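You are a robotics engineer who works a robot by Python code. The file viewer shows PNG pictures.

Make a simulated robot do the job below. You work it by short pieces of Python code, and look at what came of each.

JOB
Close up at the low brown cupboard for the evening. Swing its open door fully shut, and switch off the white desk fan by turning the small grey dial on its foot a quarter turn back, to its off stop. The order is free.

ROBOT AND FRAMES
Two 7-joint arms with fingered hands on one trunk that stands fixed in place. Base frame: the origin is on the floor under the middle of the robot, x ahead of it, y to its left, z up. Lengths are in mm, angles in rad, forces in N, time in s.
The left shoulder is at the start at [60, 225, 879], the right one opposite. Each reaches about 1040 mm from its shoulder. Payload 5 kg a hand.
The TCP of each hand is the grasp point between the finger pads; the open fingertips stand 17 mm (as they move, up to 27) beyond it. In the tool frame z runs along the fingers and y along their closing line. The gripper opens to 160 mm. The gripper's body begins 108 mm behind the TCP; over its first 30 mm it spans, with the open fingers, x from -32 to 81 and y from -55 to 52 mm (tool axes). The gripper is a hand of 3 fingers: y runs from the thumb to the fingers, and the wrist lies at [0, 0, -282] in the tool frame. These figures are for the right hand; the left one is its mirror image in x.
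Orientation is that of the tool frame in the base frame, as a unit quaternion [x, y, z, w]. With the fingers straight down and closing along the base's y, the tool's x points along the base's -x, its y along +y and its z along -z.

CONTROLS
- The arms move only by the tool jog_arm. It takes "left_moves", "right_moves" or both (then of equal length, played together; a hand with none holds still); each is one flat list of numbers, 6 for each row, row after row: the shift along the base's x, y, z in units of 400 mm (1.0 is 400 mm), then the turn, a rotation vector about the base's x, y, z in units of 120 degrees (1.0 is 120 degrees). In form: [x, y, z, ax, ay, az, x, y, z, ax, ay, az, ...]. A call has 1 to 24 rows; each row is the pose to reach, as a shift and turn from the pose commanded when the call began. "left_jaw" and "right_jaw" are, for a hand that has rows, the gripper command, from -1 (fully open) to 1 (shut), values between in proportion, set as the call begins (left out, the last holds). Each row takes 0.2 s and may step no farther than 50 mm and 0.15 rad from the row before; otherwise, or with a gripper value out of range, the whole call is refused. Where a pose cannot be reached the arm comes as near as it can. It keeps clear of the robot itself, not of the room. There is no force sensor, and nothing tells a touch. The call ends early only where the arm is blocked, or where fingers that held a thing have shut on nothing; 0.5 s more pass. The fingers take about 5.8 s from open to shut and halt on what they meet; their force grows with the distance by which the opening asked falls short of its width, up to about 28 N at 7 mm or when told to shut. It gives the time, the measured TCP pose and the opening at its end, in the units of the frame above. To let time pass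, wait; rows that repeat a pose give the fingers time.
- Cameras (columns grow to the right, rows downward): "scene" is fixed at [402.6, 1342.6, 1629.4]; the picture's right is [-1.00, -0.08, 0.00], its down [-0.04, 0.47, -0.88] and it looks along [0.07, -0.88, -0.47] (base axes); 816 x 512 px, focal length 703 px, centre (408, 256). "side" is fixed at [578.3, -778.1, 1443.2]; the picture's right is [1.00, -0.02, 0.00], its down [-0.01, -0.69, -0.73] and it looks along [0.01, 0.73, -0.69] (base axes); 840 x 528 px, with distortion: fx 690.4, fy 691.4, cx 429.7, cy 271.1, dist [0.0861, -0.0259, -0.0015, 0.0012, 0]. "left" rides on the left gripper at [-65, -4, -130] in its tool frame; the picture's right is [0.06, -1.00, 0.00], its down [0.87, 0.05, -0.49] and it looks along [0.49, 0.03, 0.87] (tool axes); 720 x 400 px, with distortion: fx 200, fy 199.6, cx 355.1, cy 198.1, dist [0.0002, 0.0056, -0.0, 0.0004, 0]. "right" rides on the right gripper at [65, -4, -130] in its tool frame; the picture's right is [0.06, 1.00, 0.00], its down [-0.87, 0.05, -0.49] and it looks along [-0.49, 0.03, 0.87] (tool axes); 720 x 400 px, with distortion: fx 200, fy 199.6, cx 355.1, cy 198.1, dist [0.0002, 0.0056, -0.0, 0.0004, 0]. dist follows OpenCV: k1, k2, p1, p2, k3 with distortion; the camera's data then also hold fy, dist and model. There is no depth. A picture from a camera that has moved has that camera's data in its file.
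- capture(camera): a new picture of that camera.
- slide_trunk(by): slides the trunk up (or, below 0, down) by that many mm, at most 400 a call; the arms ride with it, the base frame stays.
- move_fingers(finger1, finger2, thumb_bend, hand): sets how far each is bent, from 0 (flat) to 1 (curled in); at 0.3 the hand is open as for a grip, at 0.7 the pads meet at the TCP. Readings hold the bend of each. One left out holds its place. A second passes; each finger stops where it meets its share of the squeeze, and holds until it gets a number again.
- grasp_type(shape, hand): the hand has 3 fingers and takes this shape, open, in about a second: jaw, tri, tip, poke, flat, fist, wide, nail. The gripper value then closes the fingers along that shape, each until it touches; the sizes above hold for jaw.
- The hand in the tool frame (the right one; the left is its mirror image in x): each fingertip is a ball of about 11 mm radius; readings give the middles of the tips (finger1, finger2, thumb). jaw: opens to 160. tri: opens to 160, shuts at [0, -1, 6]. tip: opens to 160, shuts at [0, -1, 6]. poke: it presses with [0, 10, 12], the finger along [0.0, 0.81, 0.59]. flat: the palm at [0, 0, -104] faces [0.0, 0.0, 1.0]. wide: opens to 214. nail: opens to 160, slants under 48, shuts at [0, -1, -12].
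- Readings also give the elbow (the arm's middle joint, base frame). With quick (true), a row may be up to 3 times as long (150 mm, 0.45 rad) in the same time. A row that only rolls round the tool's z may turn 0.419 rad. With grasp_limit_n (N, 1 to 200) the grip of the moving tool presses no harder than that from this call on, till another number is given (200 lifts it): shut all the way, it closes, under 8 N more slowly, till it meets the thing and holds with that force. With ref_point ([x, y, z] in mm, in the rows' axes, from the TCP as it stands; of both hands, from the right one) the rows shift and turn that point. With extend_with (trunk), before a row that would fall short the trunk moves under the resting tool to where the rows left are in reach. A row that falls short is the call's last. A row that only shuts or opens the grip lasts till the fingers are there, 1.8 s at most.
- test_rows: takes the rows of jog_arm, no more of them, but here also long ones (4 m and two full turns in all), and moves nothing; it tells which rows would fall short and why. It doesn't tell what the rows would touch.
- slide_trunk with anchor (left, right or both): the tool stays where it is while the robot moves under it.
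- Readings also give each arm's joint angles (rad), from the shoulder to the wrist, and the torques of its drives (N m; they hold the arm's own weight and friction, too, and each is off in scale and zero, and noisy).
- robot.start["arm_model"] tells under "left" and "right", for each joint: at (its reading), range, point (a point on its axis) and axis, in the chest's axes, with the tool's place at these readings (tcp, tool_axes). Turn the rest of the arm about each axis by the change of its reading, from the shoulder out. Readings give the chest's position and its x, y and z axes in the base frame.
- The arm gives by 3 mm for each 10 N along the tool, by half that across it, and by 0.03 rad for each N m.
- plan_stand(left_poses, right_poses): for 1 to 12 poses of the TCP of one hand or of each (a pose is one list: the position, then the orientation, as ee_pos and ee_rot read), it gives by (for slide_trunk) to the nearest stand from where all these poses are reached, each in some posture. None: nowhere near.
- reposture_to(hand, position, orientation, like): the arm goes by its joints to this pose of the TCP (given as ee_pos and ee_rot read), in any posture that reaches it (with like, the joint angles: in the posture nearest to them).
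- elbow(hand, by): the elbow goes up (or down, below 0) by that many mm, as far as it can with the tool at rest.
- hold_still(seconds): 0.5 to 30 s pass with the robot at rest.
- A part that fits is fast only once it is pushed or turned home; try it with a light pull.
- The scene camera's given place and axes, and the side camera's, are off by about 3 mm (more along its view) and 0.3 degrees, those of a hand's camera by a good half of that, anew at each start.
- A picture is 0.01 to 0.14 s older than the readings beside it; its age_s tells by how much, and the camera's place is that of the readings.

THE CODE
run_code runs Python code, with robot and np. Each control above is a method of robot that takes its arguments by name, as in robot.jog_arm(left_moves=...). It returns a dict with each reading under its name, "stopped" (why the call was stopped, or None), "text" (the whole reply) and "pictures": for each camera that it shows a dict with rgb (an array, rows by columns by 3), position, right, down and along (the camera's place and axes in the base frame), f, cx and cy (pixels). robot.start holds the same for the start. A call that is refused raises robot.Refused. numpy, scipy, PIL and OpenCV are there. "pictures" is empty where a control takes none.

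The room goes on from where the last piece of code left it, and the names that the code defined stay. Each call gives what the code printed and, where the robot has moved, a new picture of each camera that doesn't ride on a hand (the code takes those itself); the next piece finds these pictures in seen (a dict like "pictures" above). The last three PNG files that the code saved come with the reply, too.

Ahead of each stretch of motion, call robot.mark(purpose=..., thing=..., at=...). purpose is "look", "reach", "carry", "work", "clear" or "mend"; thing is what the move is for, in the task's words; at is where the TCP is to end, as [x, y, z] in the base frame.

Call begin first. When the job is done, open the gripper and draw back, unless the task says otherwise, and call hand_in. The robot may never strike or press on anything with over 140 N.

Request:
begin()

```text
The code runs in /workdir/runs/start0.
clock: 0.0
left_ee_pos: [652.0, 154.4, 1053.8]
left_ee_rot: [0.001, 1.0, 0.0, 0.0]
left_opening: 159.9
left_shape: jaw
left_bend: [0.3, 0.3, 0.3]
left_fingertips: [[-15.4, 91.8, 5.9], [15.1, 90.5, 6.1], [0.3, -92.3, 5.2]]
left_joint angles: [-0.473, 0.785, -0.422, 0.499, -1.091, 2.564, 0.674]
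left_joint torques: [-6.97, -17.02, 0.62, -7.21, -0.12, 0.05, 0.02]
left_elbow: [342.0, 196.7, 1165.1]
right_ee_pos: [652.0, -383.8, 1034.9]
right_ee_rot: [0.0, 1.0, 0.001, 0.0]
right_opening: 160.1
right_shape: jaw
right_bend: [0.3, 0.3, 0.3]
right_fingertips: [[15.0, 90.1, 6.9], [-15.3, 90.2, 6.3], [0.0, -92.1, 5.0]]
right_joint angles: [-0.086, 0.695, -0.309, 0.464, -1.173, 2.536, -2.798]
right_joint torques: [-8.48, -23.33, 2.18, -7.19, -0.08, 0.01, 0.13]
right_elbow: [347.9, -307.7, 1150.9]
trunk travel left (down, up): [-267.0, 323.0]
chest position: [-0.5, -0.5, 878.5]
chest axes: [[1.0, -0.0002, -0.0001], [0.0002, 1.0, 0.0001], [0.0001, -0.0001, 1.0]]
at 0 s; pictures: scene, side
```

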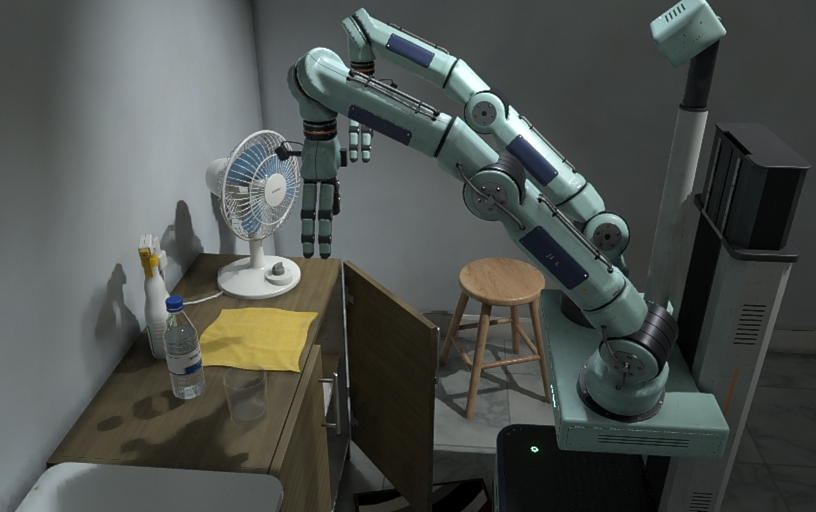

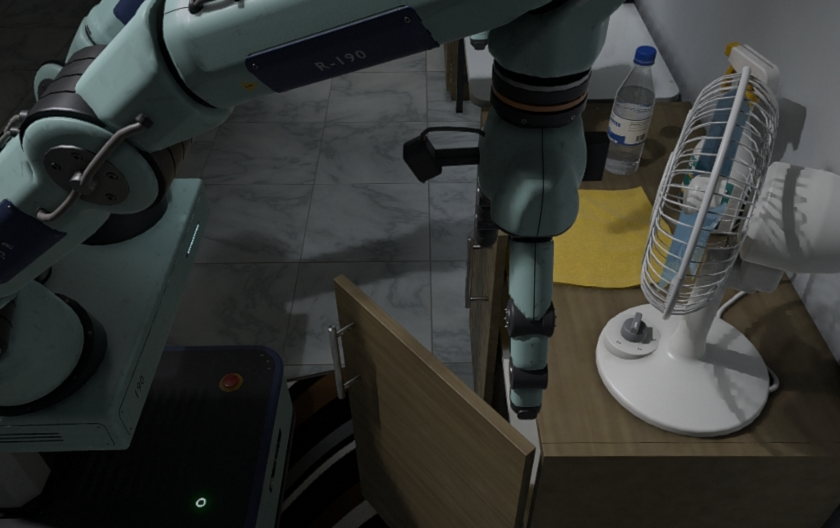

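```python
from PIL import Image
import cv2, json
print(robot.start.keys())
print(json.dumps(robot.start["arm_model"], default=lambda x: np.asarray(x).tolist()))
P={}
for c in ["scene","side","left","right"]:
    r=robot.capture(camera=c)
    P[c]=r["pictures"][c]
    print(c,{k:v for k,v in P[c].items() if k!='rgb'})
    Image.fromarray(P[c]['rgb']).save(f"{c}0.png")
def up(p,name,box=None,s=2):
    im=Image.fromarray(p['rgb'] if isinstance(p,dict) else p)
    if box: im=im.crop(box)
    im=im.resize((int(im.width*s),int(im.height*s)),Image.BICUBIC); im.save(name)
up(P['scene'],'a.png',s=2)
up(P['left'],'b.png',s=2)
up(P['right'],'c.png',s=2)
```

```text
dict_keys(['stopped', 'text', 'clock', 'left_ee_pos', 'left_ee_rot', 'left_opening', 'left_shape', 'left_bend', 'left_fingertips', 'left_joint angles', 'left_joint torques', 'left_elbow', 'right_ee_pos', 'right_ee_rot', 'right_opening', 'right_shape', 'right_bend', 'right_fingertips', 'right_joint angles', 'right_joint torques', 'right_elbow', 'trunk travel left (down, up)', 'chest position', 'chest axes', 'pictures', 'arm_model'])
{"left": {"at": [-0.47316, 0.78557, -0.42185, 0.49916, -1.09013, 2.56354, 0.67405], "range": [[-2.25147, 2.25147], [-1.46608, 2.05949], [-2.56563, 2.56563], [0.03491, 2.56563], [-2.86234, 2.86234], [-2.86234, 2.86234], [-3.00197, 3.00197]], "point": [[59.9, 166.3, -160.4], [59.9, 224.9, 0.1], [135.7, 217.6, 93.4], [342.3, 194.6, 286.7], [431.7, 184.4, 365.5], [652.0, 153.9, 456.4], [652.1, 153.8, 386.4]], "axis": [[-0.0001, 0.343, 0.9394], [0.4558, 0.8361, -0.3052], [-0.6295, 0.0603, -0.7747], [0.1581, 0.9861, -0.0517], [-0.9169, 0.1271, -0.3784], [-0.6768, 0.5407, 0.4996], [-0.0006, 0.0003, 1.0]], "slides": [false, false, false, false, false, false, false], "tcp": [652.2, 153.8, 174.7], "tool_axes":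 [[-1.0, 0.0002, -0.0006], [0.0002, 1.0, -0.0003], [0.0006, -0.0003, -1.0]]}, "right": {"at": [-0.08517, 0.69551, -0.30945, 0.46496, -1.17356, 2.53666, -2.79724], "range": [[-2.25147, 2.25147], [-1.46608, 2.05949], [-2.56563, 2.56563], [0.03491, 2.56563], [-2.86234, 2.86234], [-2.86234, 2.86234], [-3.00197, 3.00197]], "point": [[59.9, -166.2, -160.3], [59.9, -224.8, 0.1], [136.8, -250.3, 89.3], [345.7, -310.6, 271.8], [433.3, -336.0, 349.0], [651.7, -383.4, 437.3], [651.8, -383.4, 367.3]], "axis": [[0.0001, 0.3428, -0.9394], [-0.0851, 0.936, 0.3416], [0.6384, -0.212, 0.74], [0.152, 0.9771, 0.1489], [0.909, -0.1973, 0.3672], [0.8155, 0.2921, -0.4996], [0.0007, 0.0001, -1.0]], "slides": [false, false, false, false, false, false, false], "tcp": [651.9, -383.4, 155.5], "tool_axes": [[-1.0, 0.0003, -0.0007], [0.0003, 1.0, 0.0001], [0.0007, 0.0001, -1.0]]}}
scene {'position': array([ 402.6, 1342.6, 1629.4]), 'right': array([-0.9966, -0.0828,  0.    ]), 'down': array([-0.0391,  0.4709, -0.8813]), 'along': array([ 0.073 , -0.8783, -0.4726]), 'f': 703.4, 'cx': 408.0, 'cy': 256.0, 'age_s': 0.087}
side {'position': array([ 578.3, -778.1, 1443.2]), 'right': array([ 0.9998, -0.0193,  0.    ]), 'down': array([-0.0133, -0.6871, -0.7264]), 'along': array([ 0.014 ,  0.7263, -0.6873]), 'f': 690.4, 'cx': 429.7, 'cy': 271.1, 'fy': 691.4, 'dist': array([ 0.0861, -0.0259, -0.0015,  0.0012,  0.    ]), 'model': 'radial', 'age_s': 0.044}
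left {'position': array([ 719.4,  148.6, 1183.9]), 'right': array([-0.0623, -0.998 , -0.001 ]), 'down': array([-0.8693,  0.0537,  0.4913]), 'along': array([-0.4903,  0.0314, -0.871 ]), 'f': 200.0, 'cx': 355.1, 'cy': 198.1, 'fy': 199.6, 'dist': array([ 0.0002,  0.0056, -0.    ,  0.0004,  0.    ]), 'model': 'radial', 'age_s': 0.025}
right {'position': array([ 588.1, -388.1, 1163.6]), 'right': array([-0.0611,  0.9981, -0.    ]), 'down': array([0.8686, 0.0532, 0.4926]), 'along': array([ 0.4916,  0.0301, -0.8703]), 'f': 200.0, 'cx': 355.1, 'cy': 198.1, 'fy': 199.6, 'dist': array([ 0.0002,  0.0056, -0.    ,  0.0004,  0.    ]), 'model': 'radial', 'age_s': 0.044}
at 0 s; pictures: a.png, b.png, c.png
```

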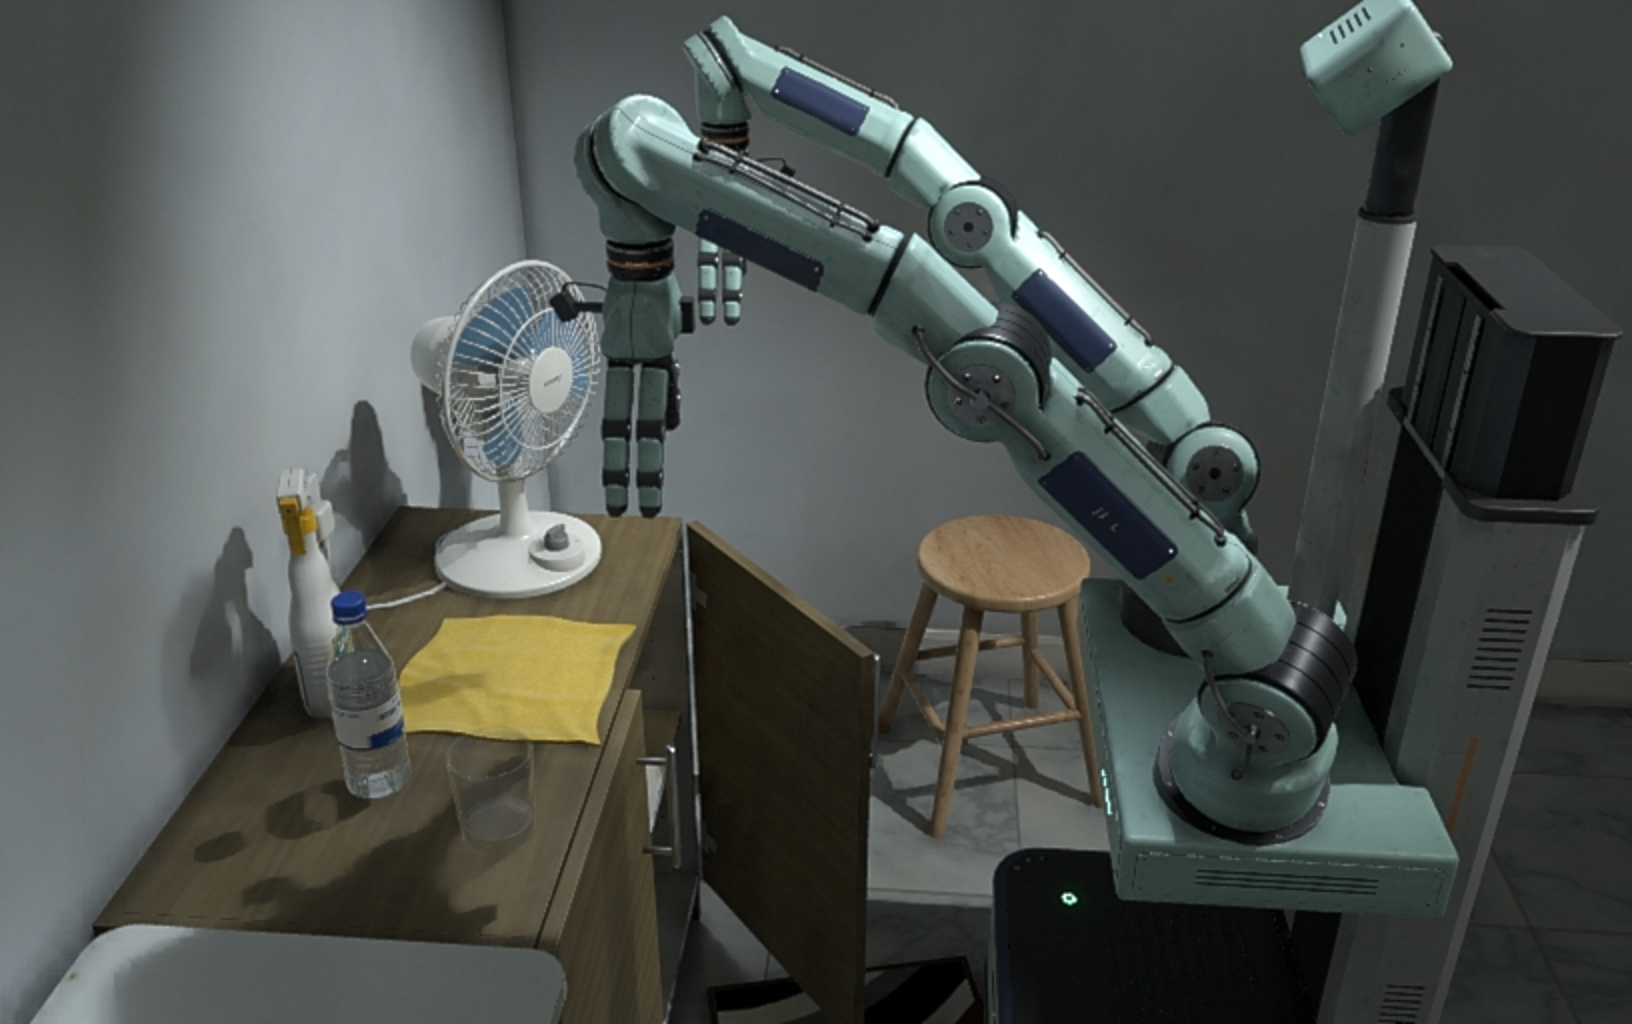

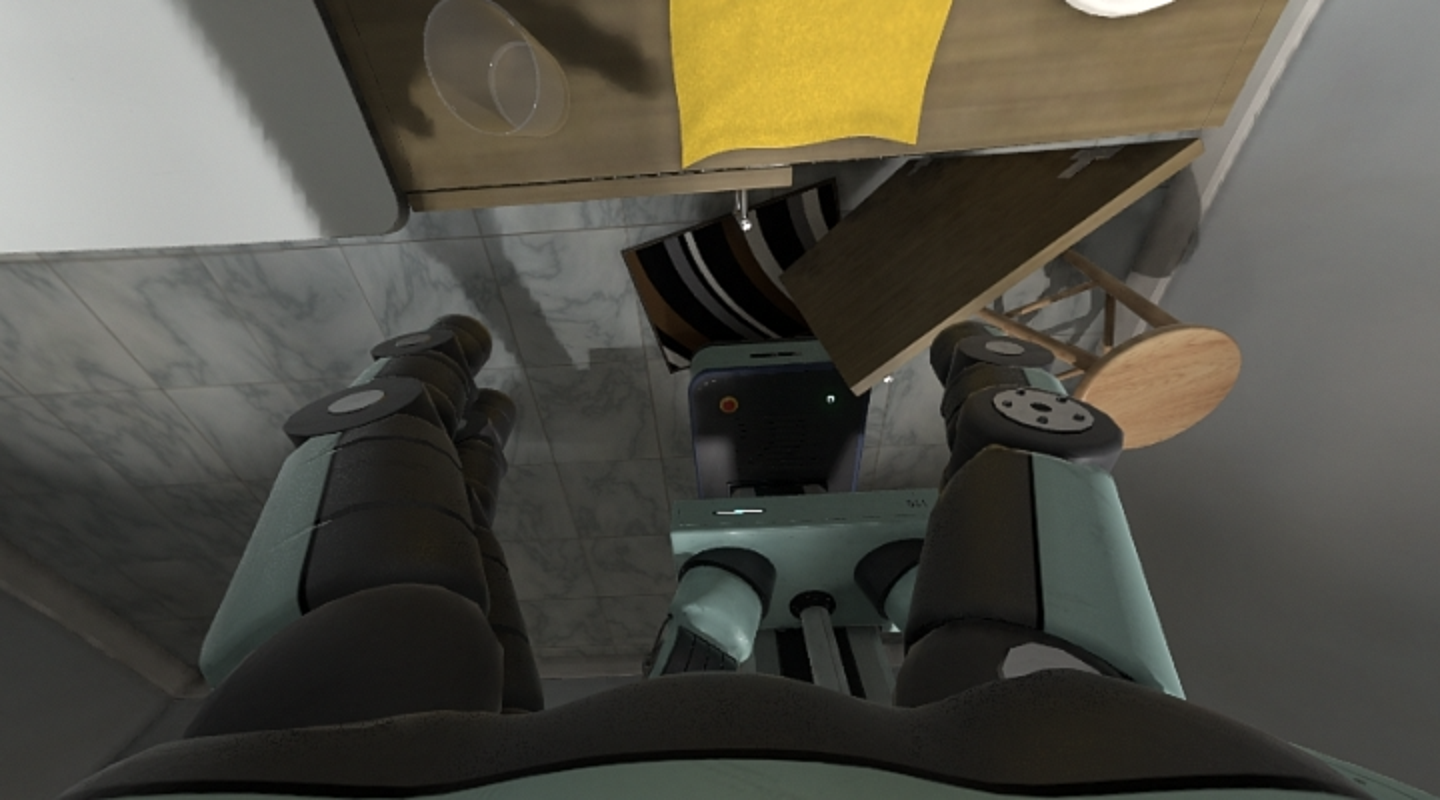

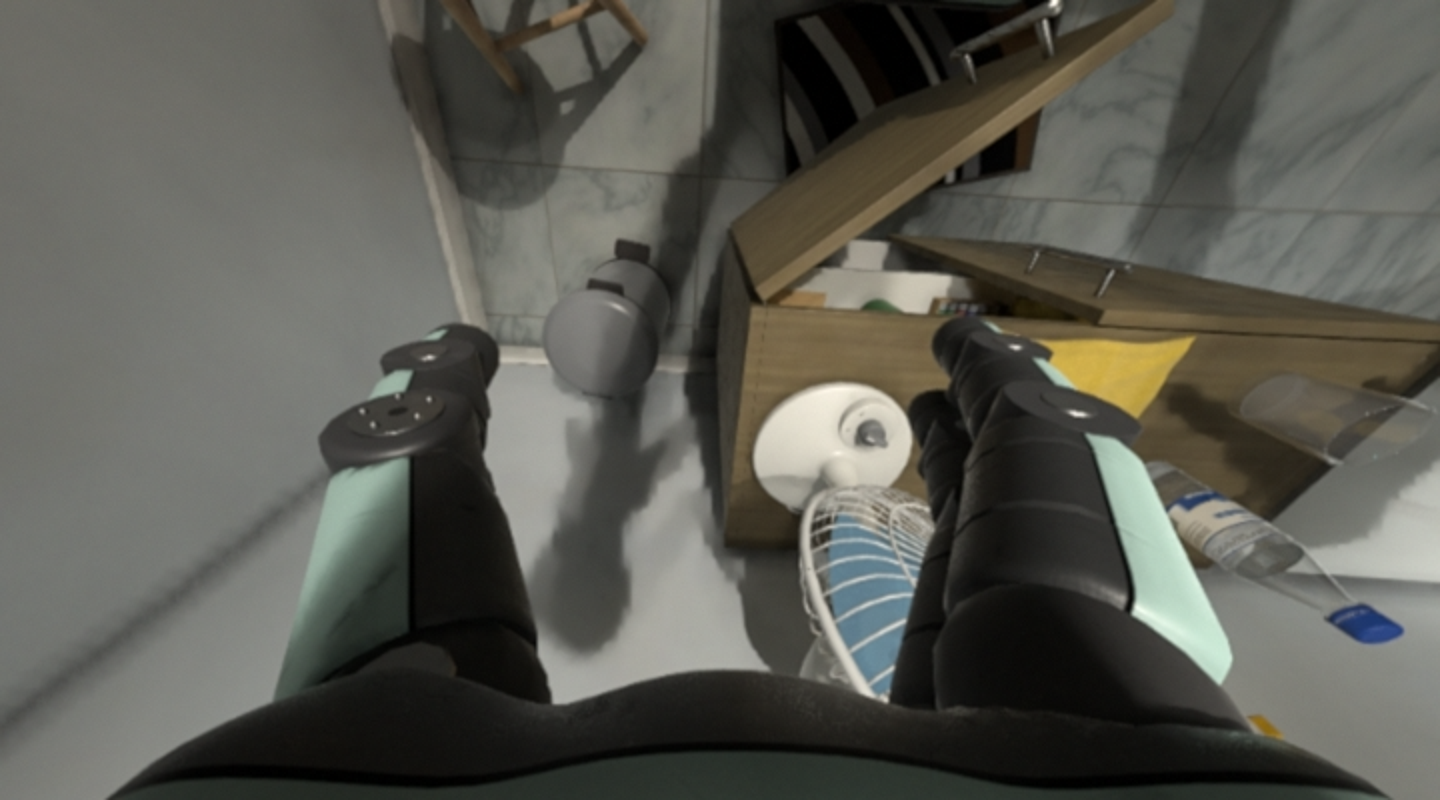

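```python
def avg(c,n=6):
    a=[robot.capture(camera=c)["pictures"][c] for i in range(n)]
    p=dict(a[-1]); p['rgb']=np.mean([x['rgb'].astype(float) for x in a],0).round().astype(np.uint8); return p
for c in ["scene","side","left","right"]:
    P[c]=avg(c)
up(P['scene'],'a.png',(250,245,310,295),s=16)
up(P['side'],'b.png',(595,295,675,370),s=12)
up(P['right'],'c.png',(410,190,460,240),s=16)
```

```text
at 0 s; pictures: a.png, b.png, c.png
```

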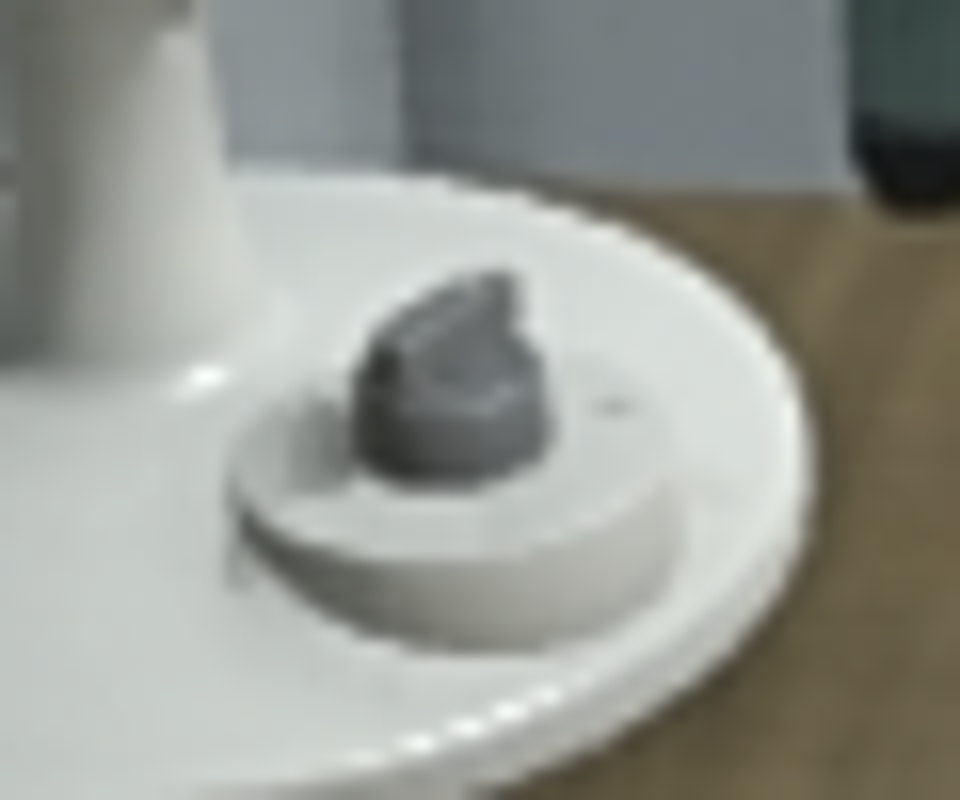

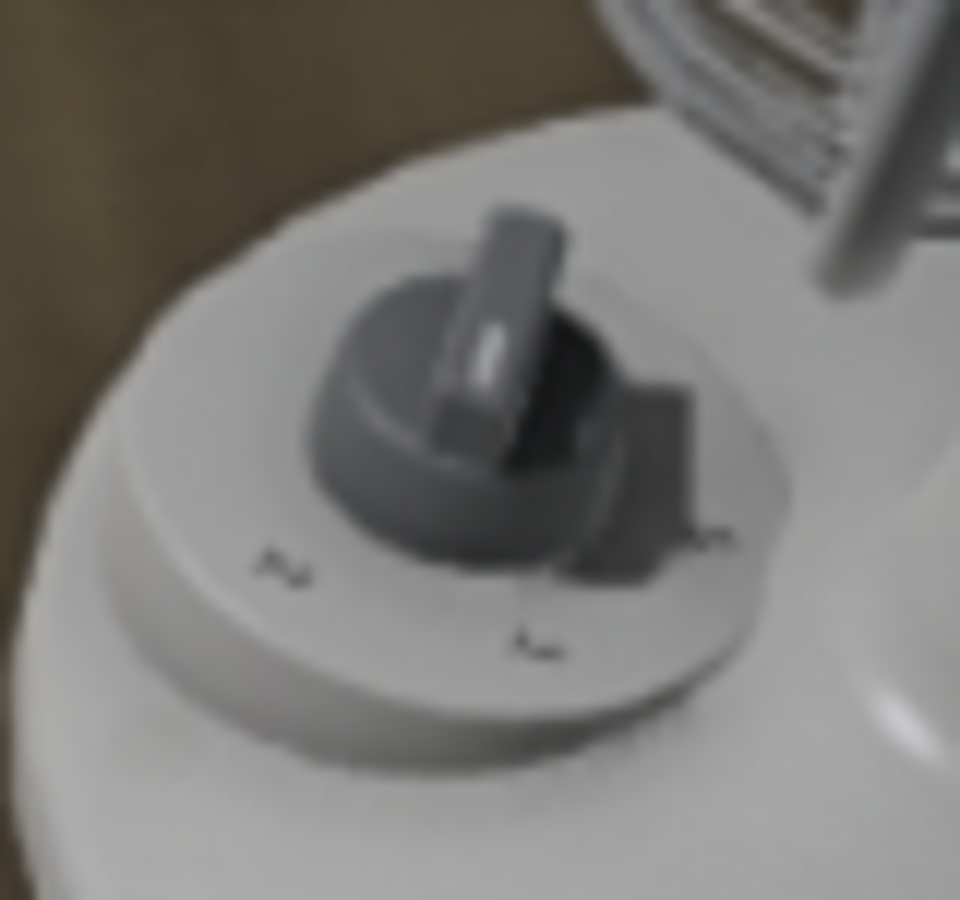

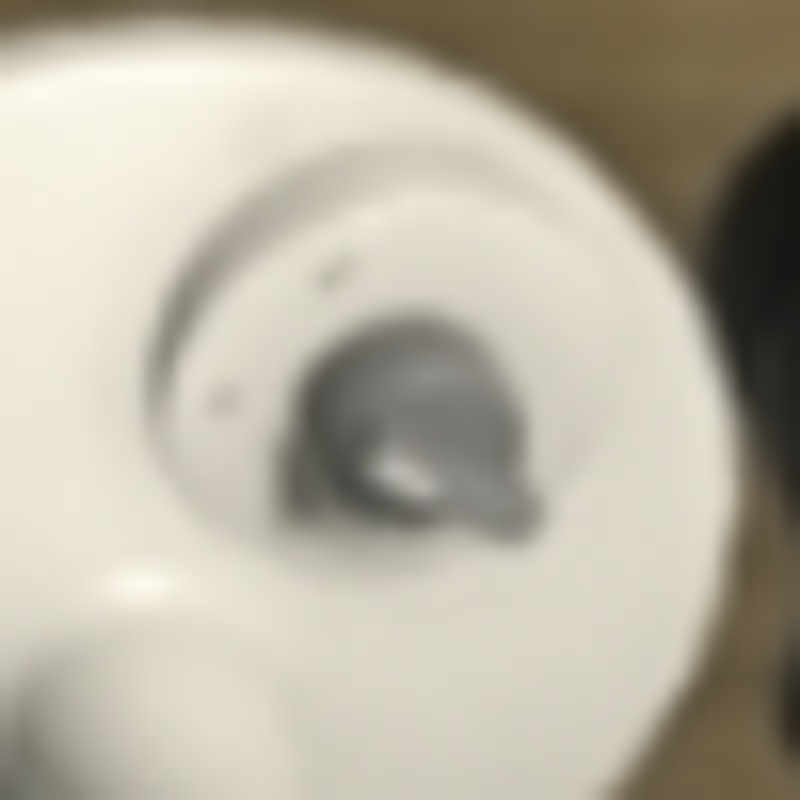

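```python
from scipy.spatial.transform import Rotation as R
from scipy.optimize import least_squares
def Kd(p):
    K=np.array([[p['f'],0,p['cx']],[0,p.get('fy',p['f']),p['cy']],[0,0,1.]])
    return K,np.array(p.get('dist',np.zeros(5)),float)
def Rc(p):
    M=np.array([p['right'],p['down'],p['along']],float)
    u,s,vt=np.linalg.svd(M); return u@vt
def ray(p,uv):
    K,d=Kd(p)
    n=cv2.undistortPoints(np.array([[uv]],float),K,d)[0,0]
    v=Rc(p).T@np.array([n[0],n[1],1.]); return np.array(p['position'],float),v/np.linalg.norm(v)
def proj(p,X):
    X=np.atleast_2d(np.array(X,float)); K,d=Kd(p)
    Y=(X-p['position'])@Rc(p).T
    return cv2.projectPoints(Y,np.zeros(3),np.zeros(3),K,d)[0][:,0,:]
def tri(obs):
    A=np.zeros((3,3));b=np.zeros(3)
    rs=[ray(p,uv) for p,uv in obs]
    for o,v in rs:
        M=np.eye(3)-np.outer(v,v);A+=M;b+=M@o
    X=np.linalg.solve(A,b)
    return X.round(1),[round(float(np.linalg.norm(np.cross(X-o,v))),1) for o,v in rs]
def onz(p,uv,z):
    o,v=ray(p,uv); return (o+v*(z-o[2])/v[2]).round(1)
def z2(box,s,x,y): return (box[0]+x/s-0.5,box[1]+y/s-0.5)
sc,sd,lf,rt=P['scene'],P['side'],P['left'],P['right']
A=lambda x,y:z2((250,245),16,x,y);B=lambda x,y:z2((595,295),12,x,y);C=lambda x,y:z2((410,190),16,x,y)
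print('ridge top +y end',tri([(sc,A(385,335)),(sd,B(527,215)),(rt,C(520,520))]))
print('ridge top -y end',tri([(sc,A(497,275)),(sd,B(478,385)),(rt,C(385,465))]))
print('knob top centre',tri([(sc,A(450,365)),(sd,B(480,375))]))
print('pod centre',tri([(sc,A(450,455)),(sd,B(455,480)),(rt,C(385,370))]))
H=lambda x,y:(x/2-.5,y/2-.5)
print('door free top outer',tri([(sc,H(873,655)),(sd,(335,279)),(lf,H(858,396)),(rt,H(1168,-3))]))
print('door hinge top outer',tri([(sc,H(699,521)),(sd,(527,454)),(lf,H(1204,151)),(rt,H(755,289))]))
print('top corner',tri([(sc,H(682,518)),(sd,(543,456)),(lf,H(1222,126)),(rt,H(750,305))]))
print('left door free top',tri([(sc,H(641,690)),(lf,H(792,186)),(rt,H(1103,311))]))
up(P['side'],'a.png',(300,200,600,528),s=4)
up(P['side'],'b.png',(560,20,840,470),s=3)
up(P['scene'],'c.png',(190,110,350,320),s=5)
```

```text
ridge top +y end (array([ 862.6, -161.6,  777.5]), [2.1, 2.1, 3.5])
ridge top -y end (array([ 852.1, -184.9,  776.9]), [0.6, 1.6, 1.8])
knob top centre (array([ 857.6, -172.4,  767.1]), [0.4, 0.4])
pod centre (array([ 857.2, -174. ,  748.7]), [3.0, 2.0, 4.5])
door free top outer (array([448.5, -26.1, 714.4]), [5.8, 2.7, 5.5, 1.4])
door hinge top outer (array([ 702.5, -330.5,  714.1]), [4.1, 2.7, 4.0, 3.0])
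top corner (array([ 722.5, -333.9,  715.3]), [6.0, 2.8, 4.0, 4.7])
left door free top (array([703. ,  68.3, 712.1]), [3.5, 2.9, 1.7])
at 0 s; pictures: a.png, b.png, c.png
```

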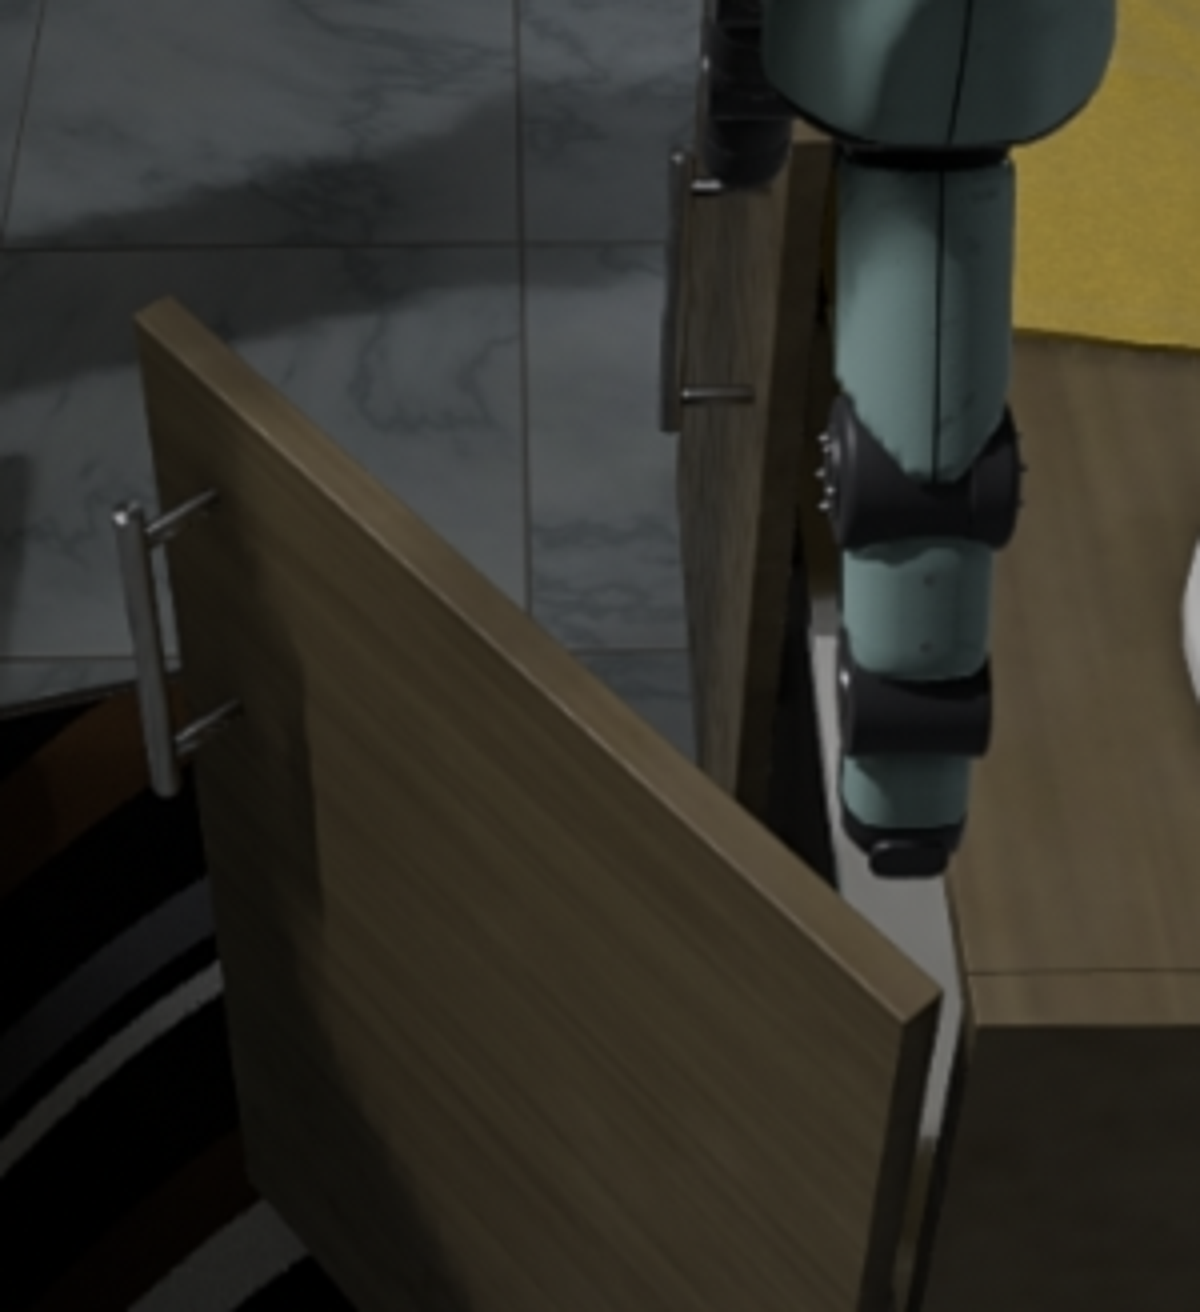

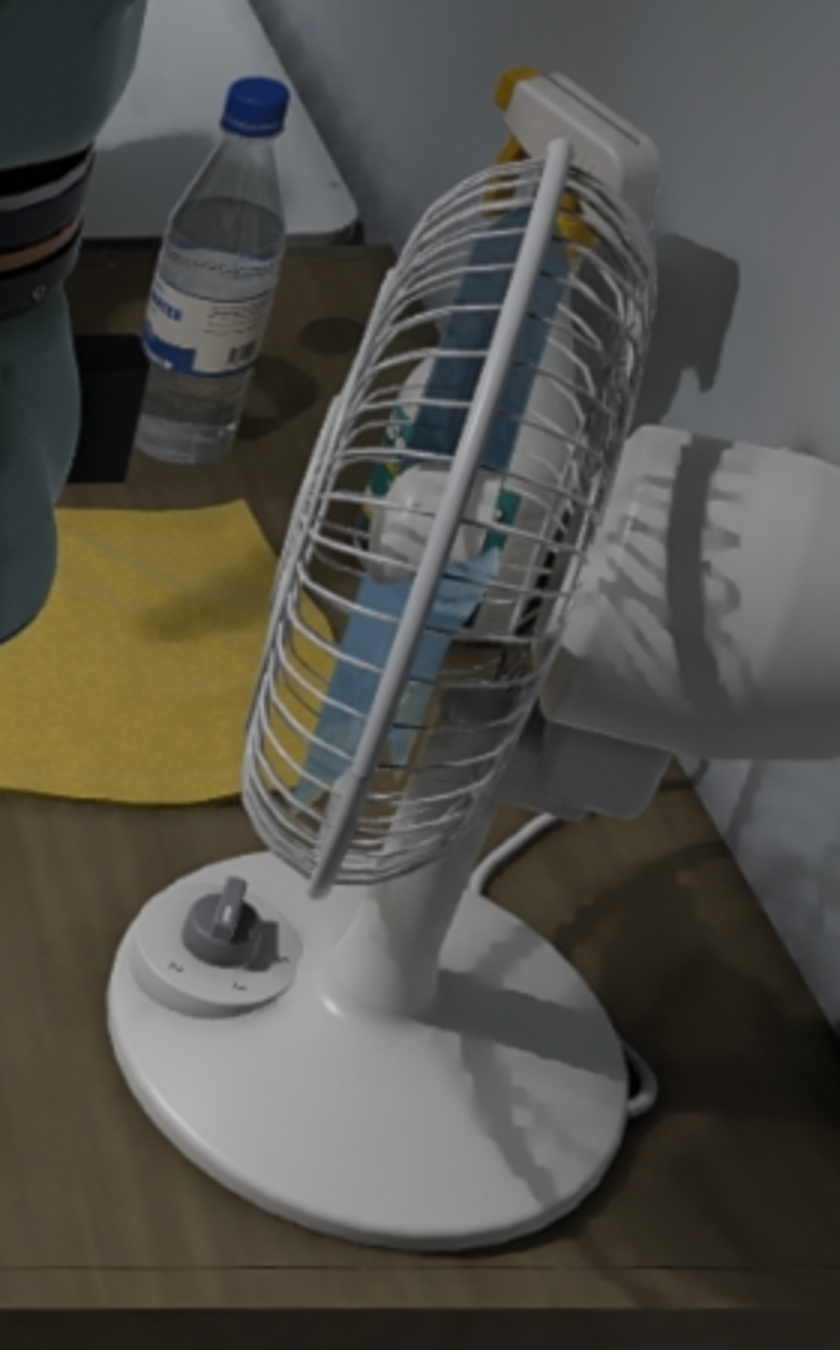

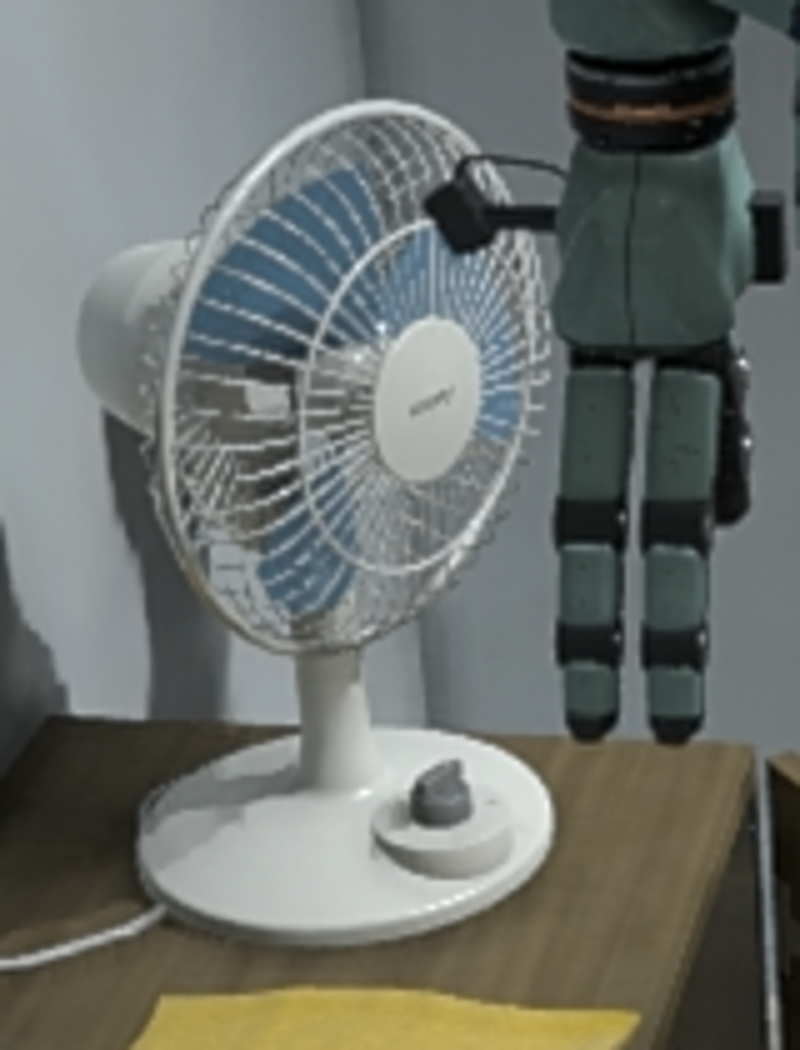

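```python
up(P['right'],'a.png',(360,170,500,370),s=6)
up(P['left'],'b.png',(180,0,660,220),s=3.5)
up(P['right'],'c.png',(340,0,720,200),s=4)
```

```text
at 0 s; pictures: a.png, b.png, c.png
```

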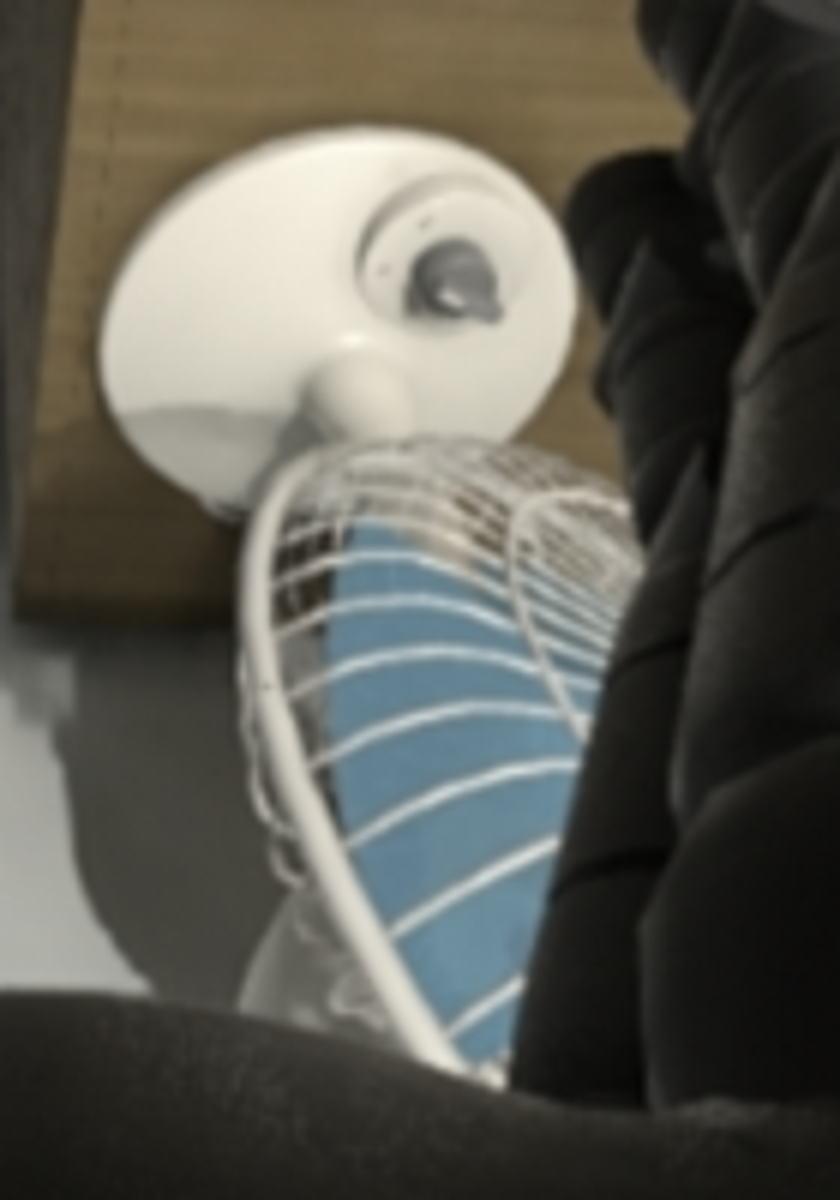

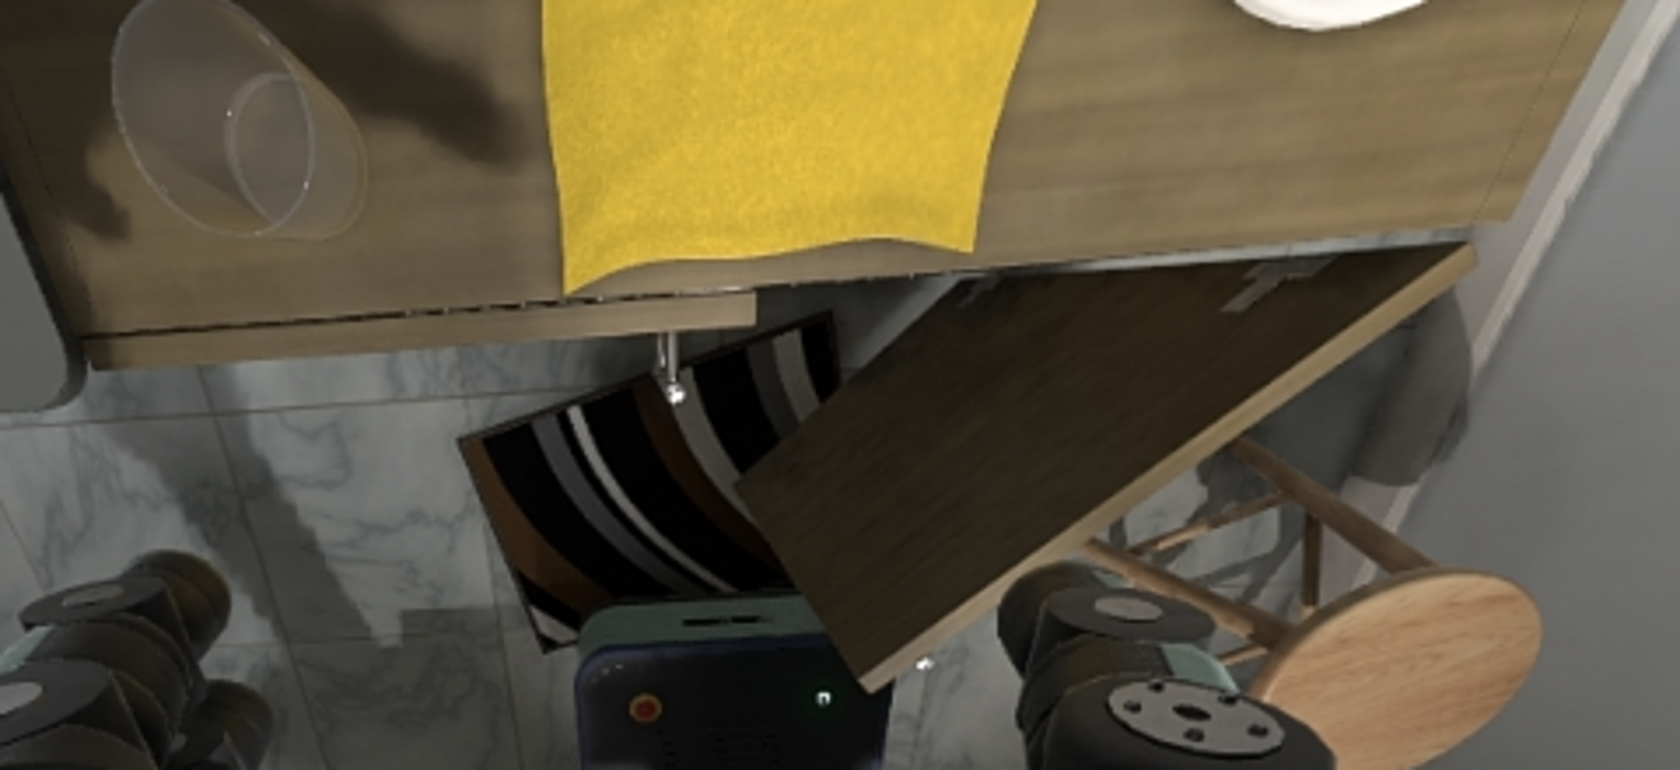

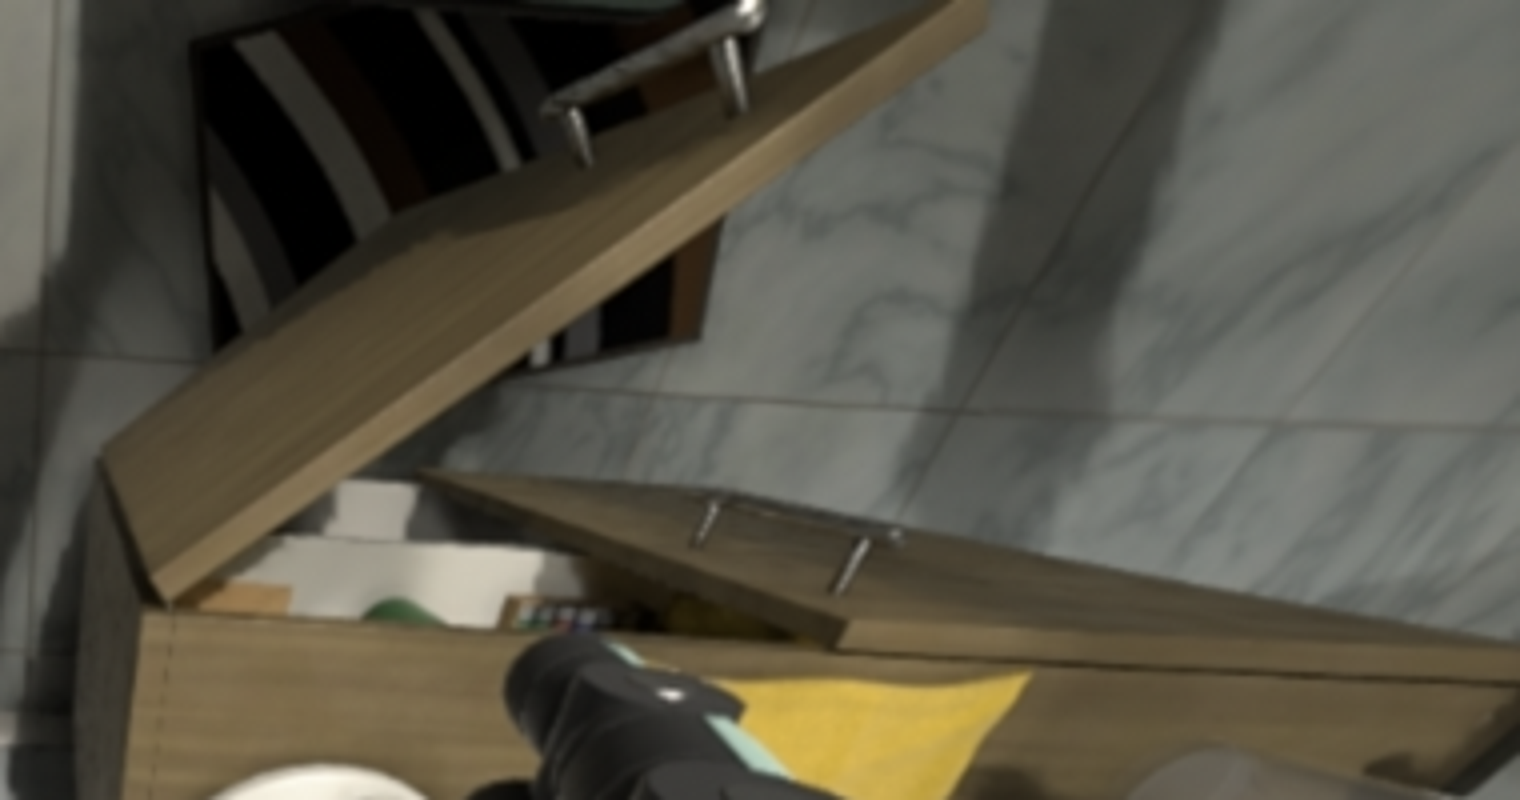

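```python
up(P['scene'],'a.png',(290,250,450,450),s=6)
up(P['scene'],'b.png',(280,120,390,270),s=8)
up(P['side'],'c.png',(490,170,690,320),s=6)
```

```text
at 0 s; pictures: a.png, b.png, c.png
```

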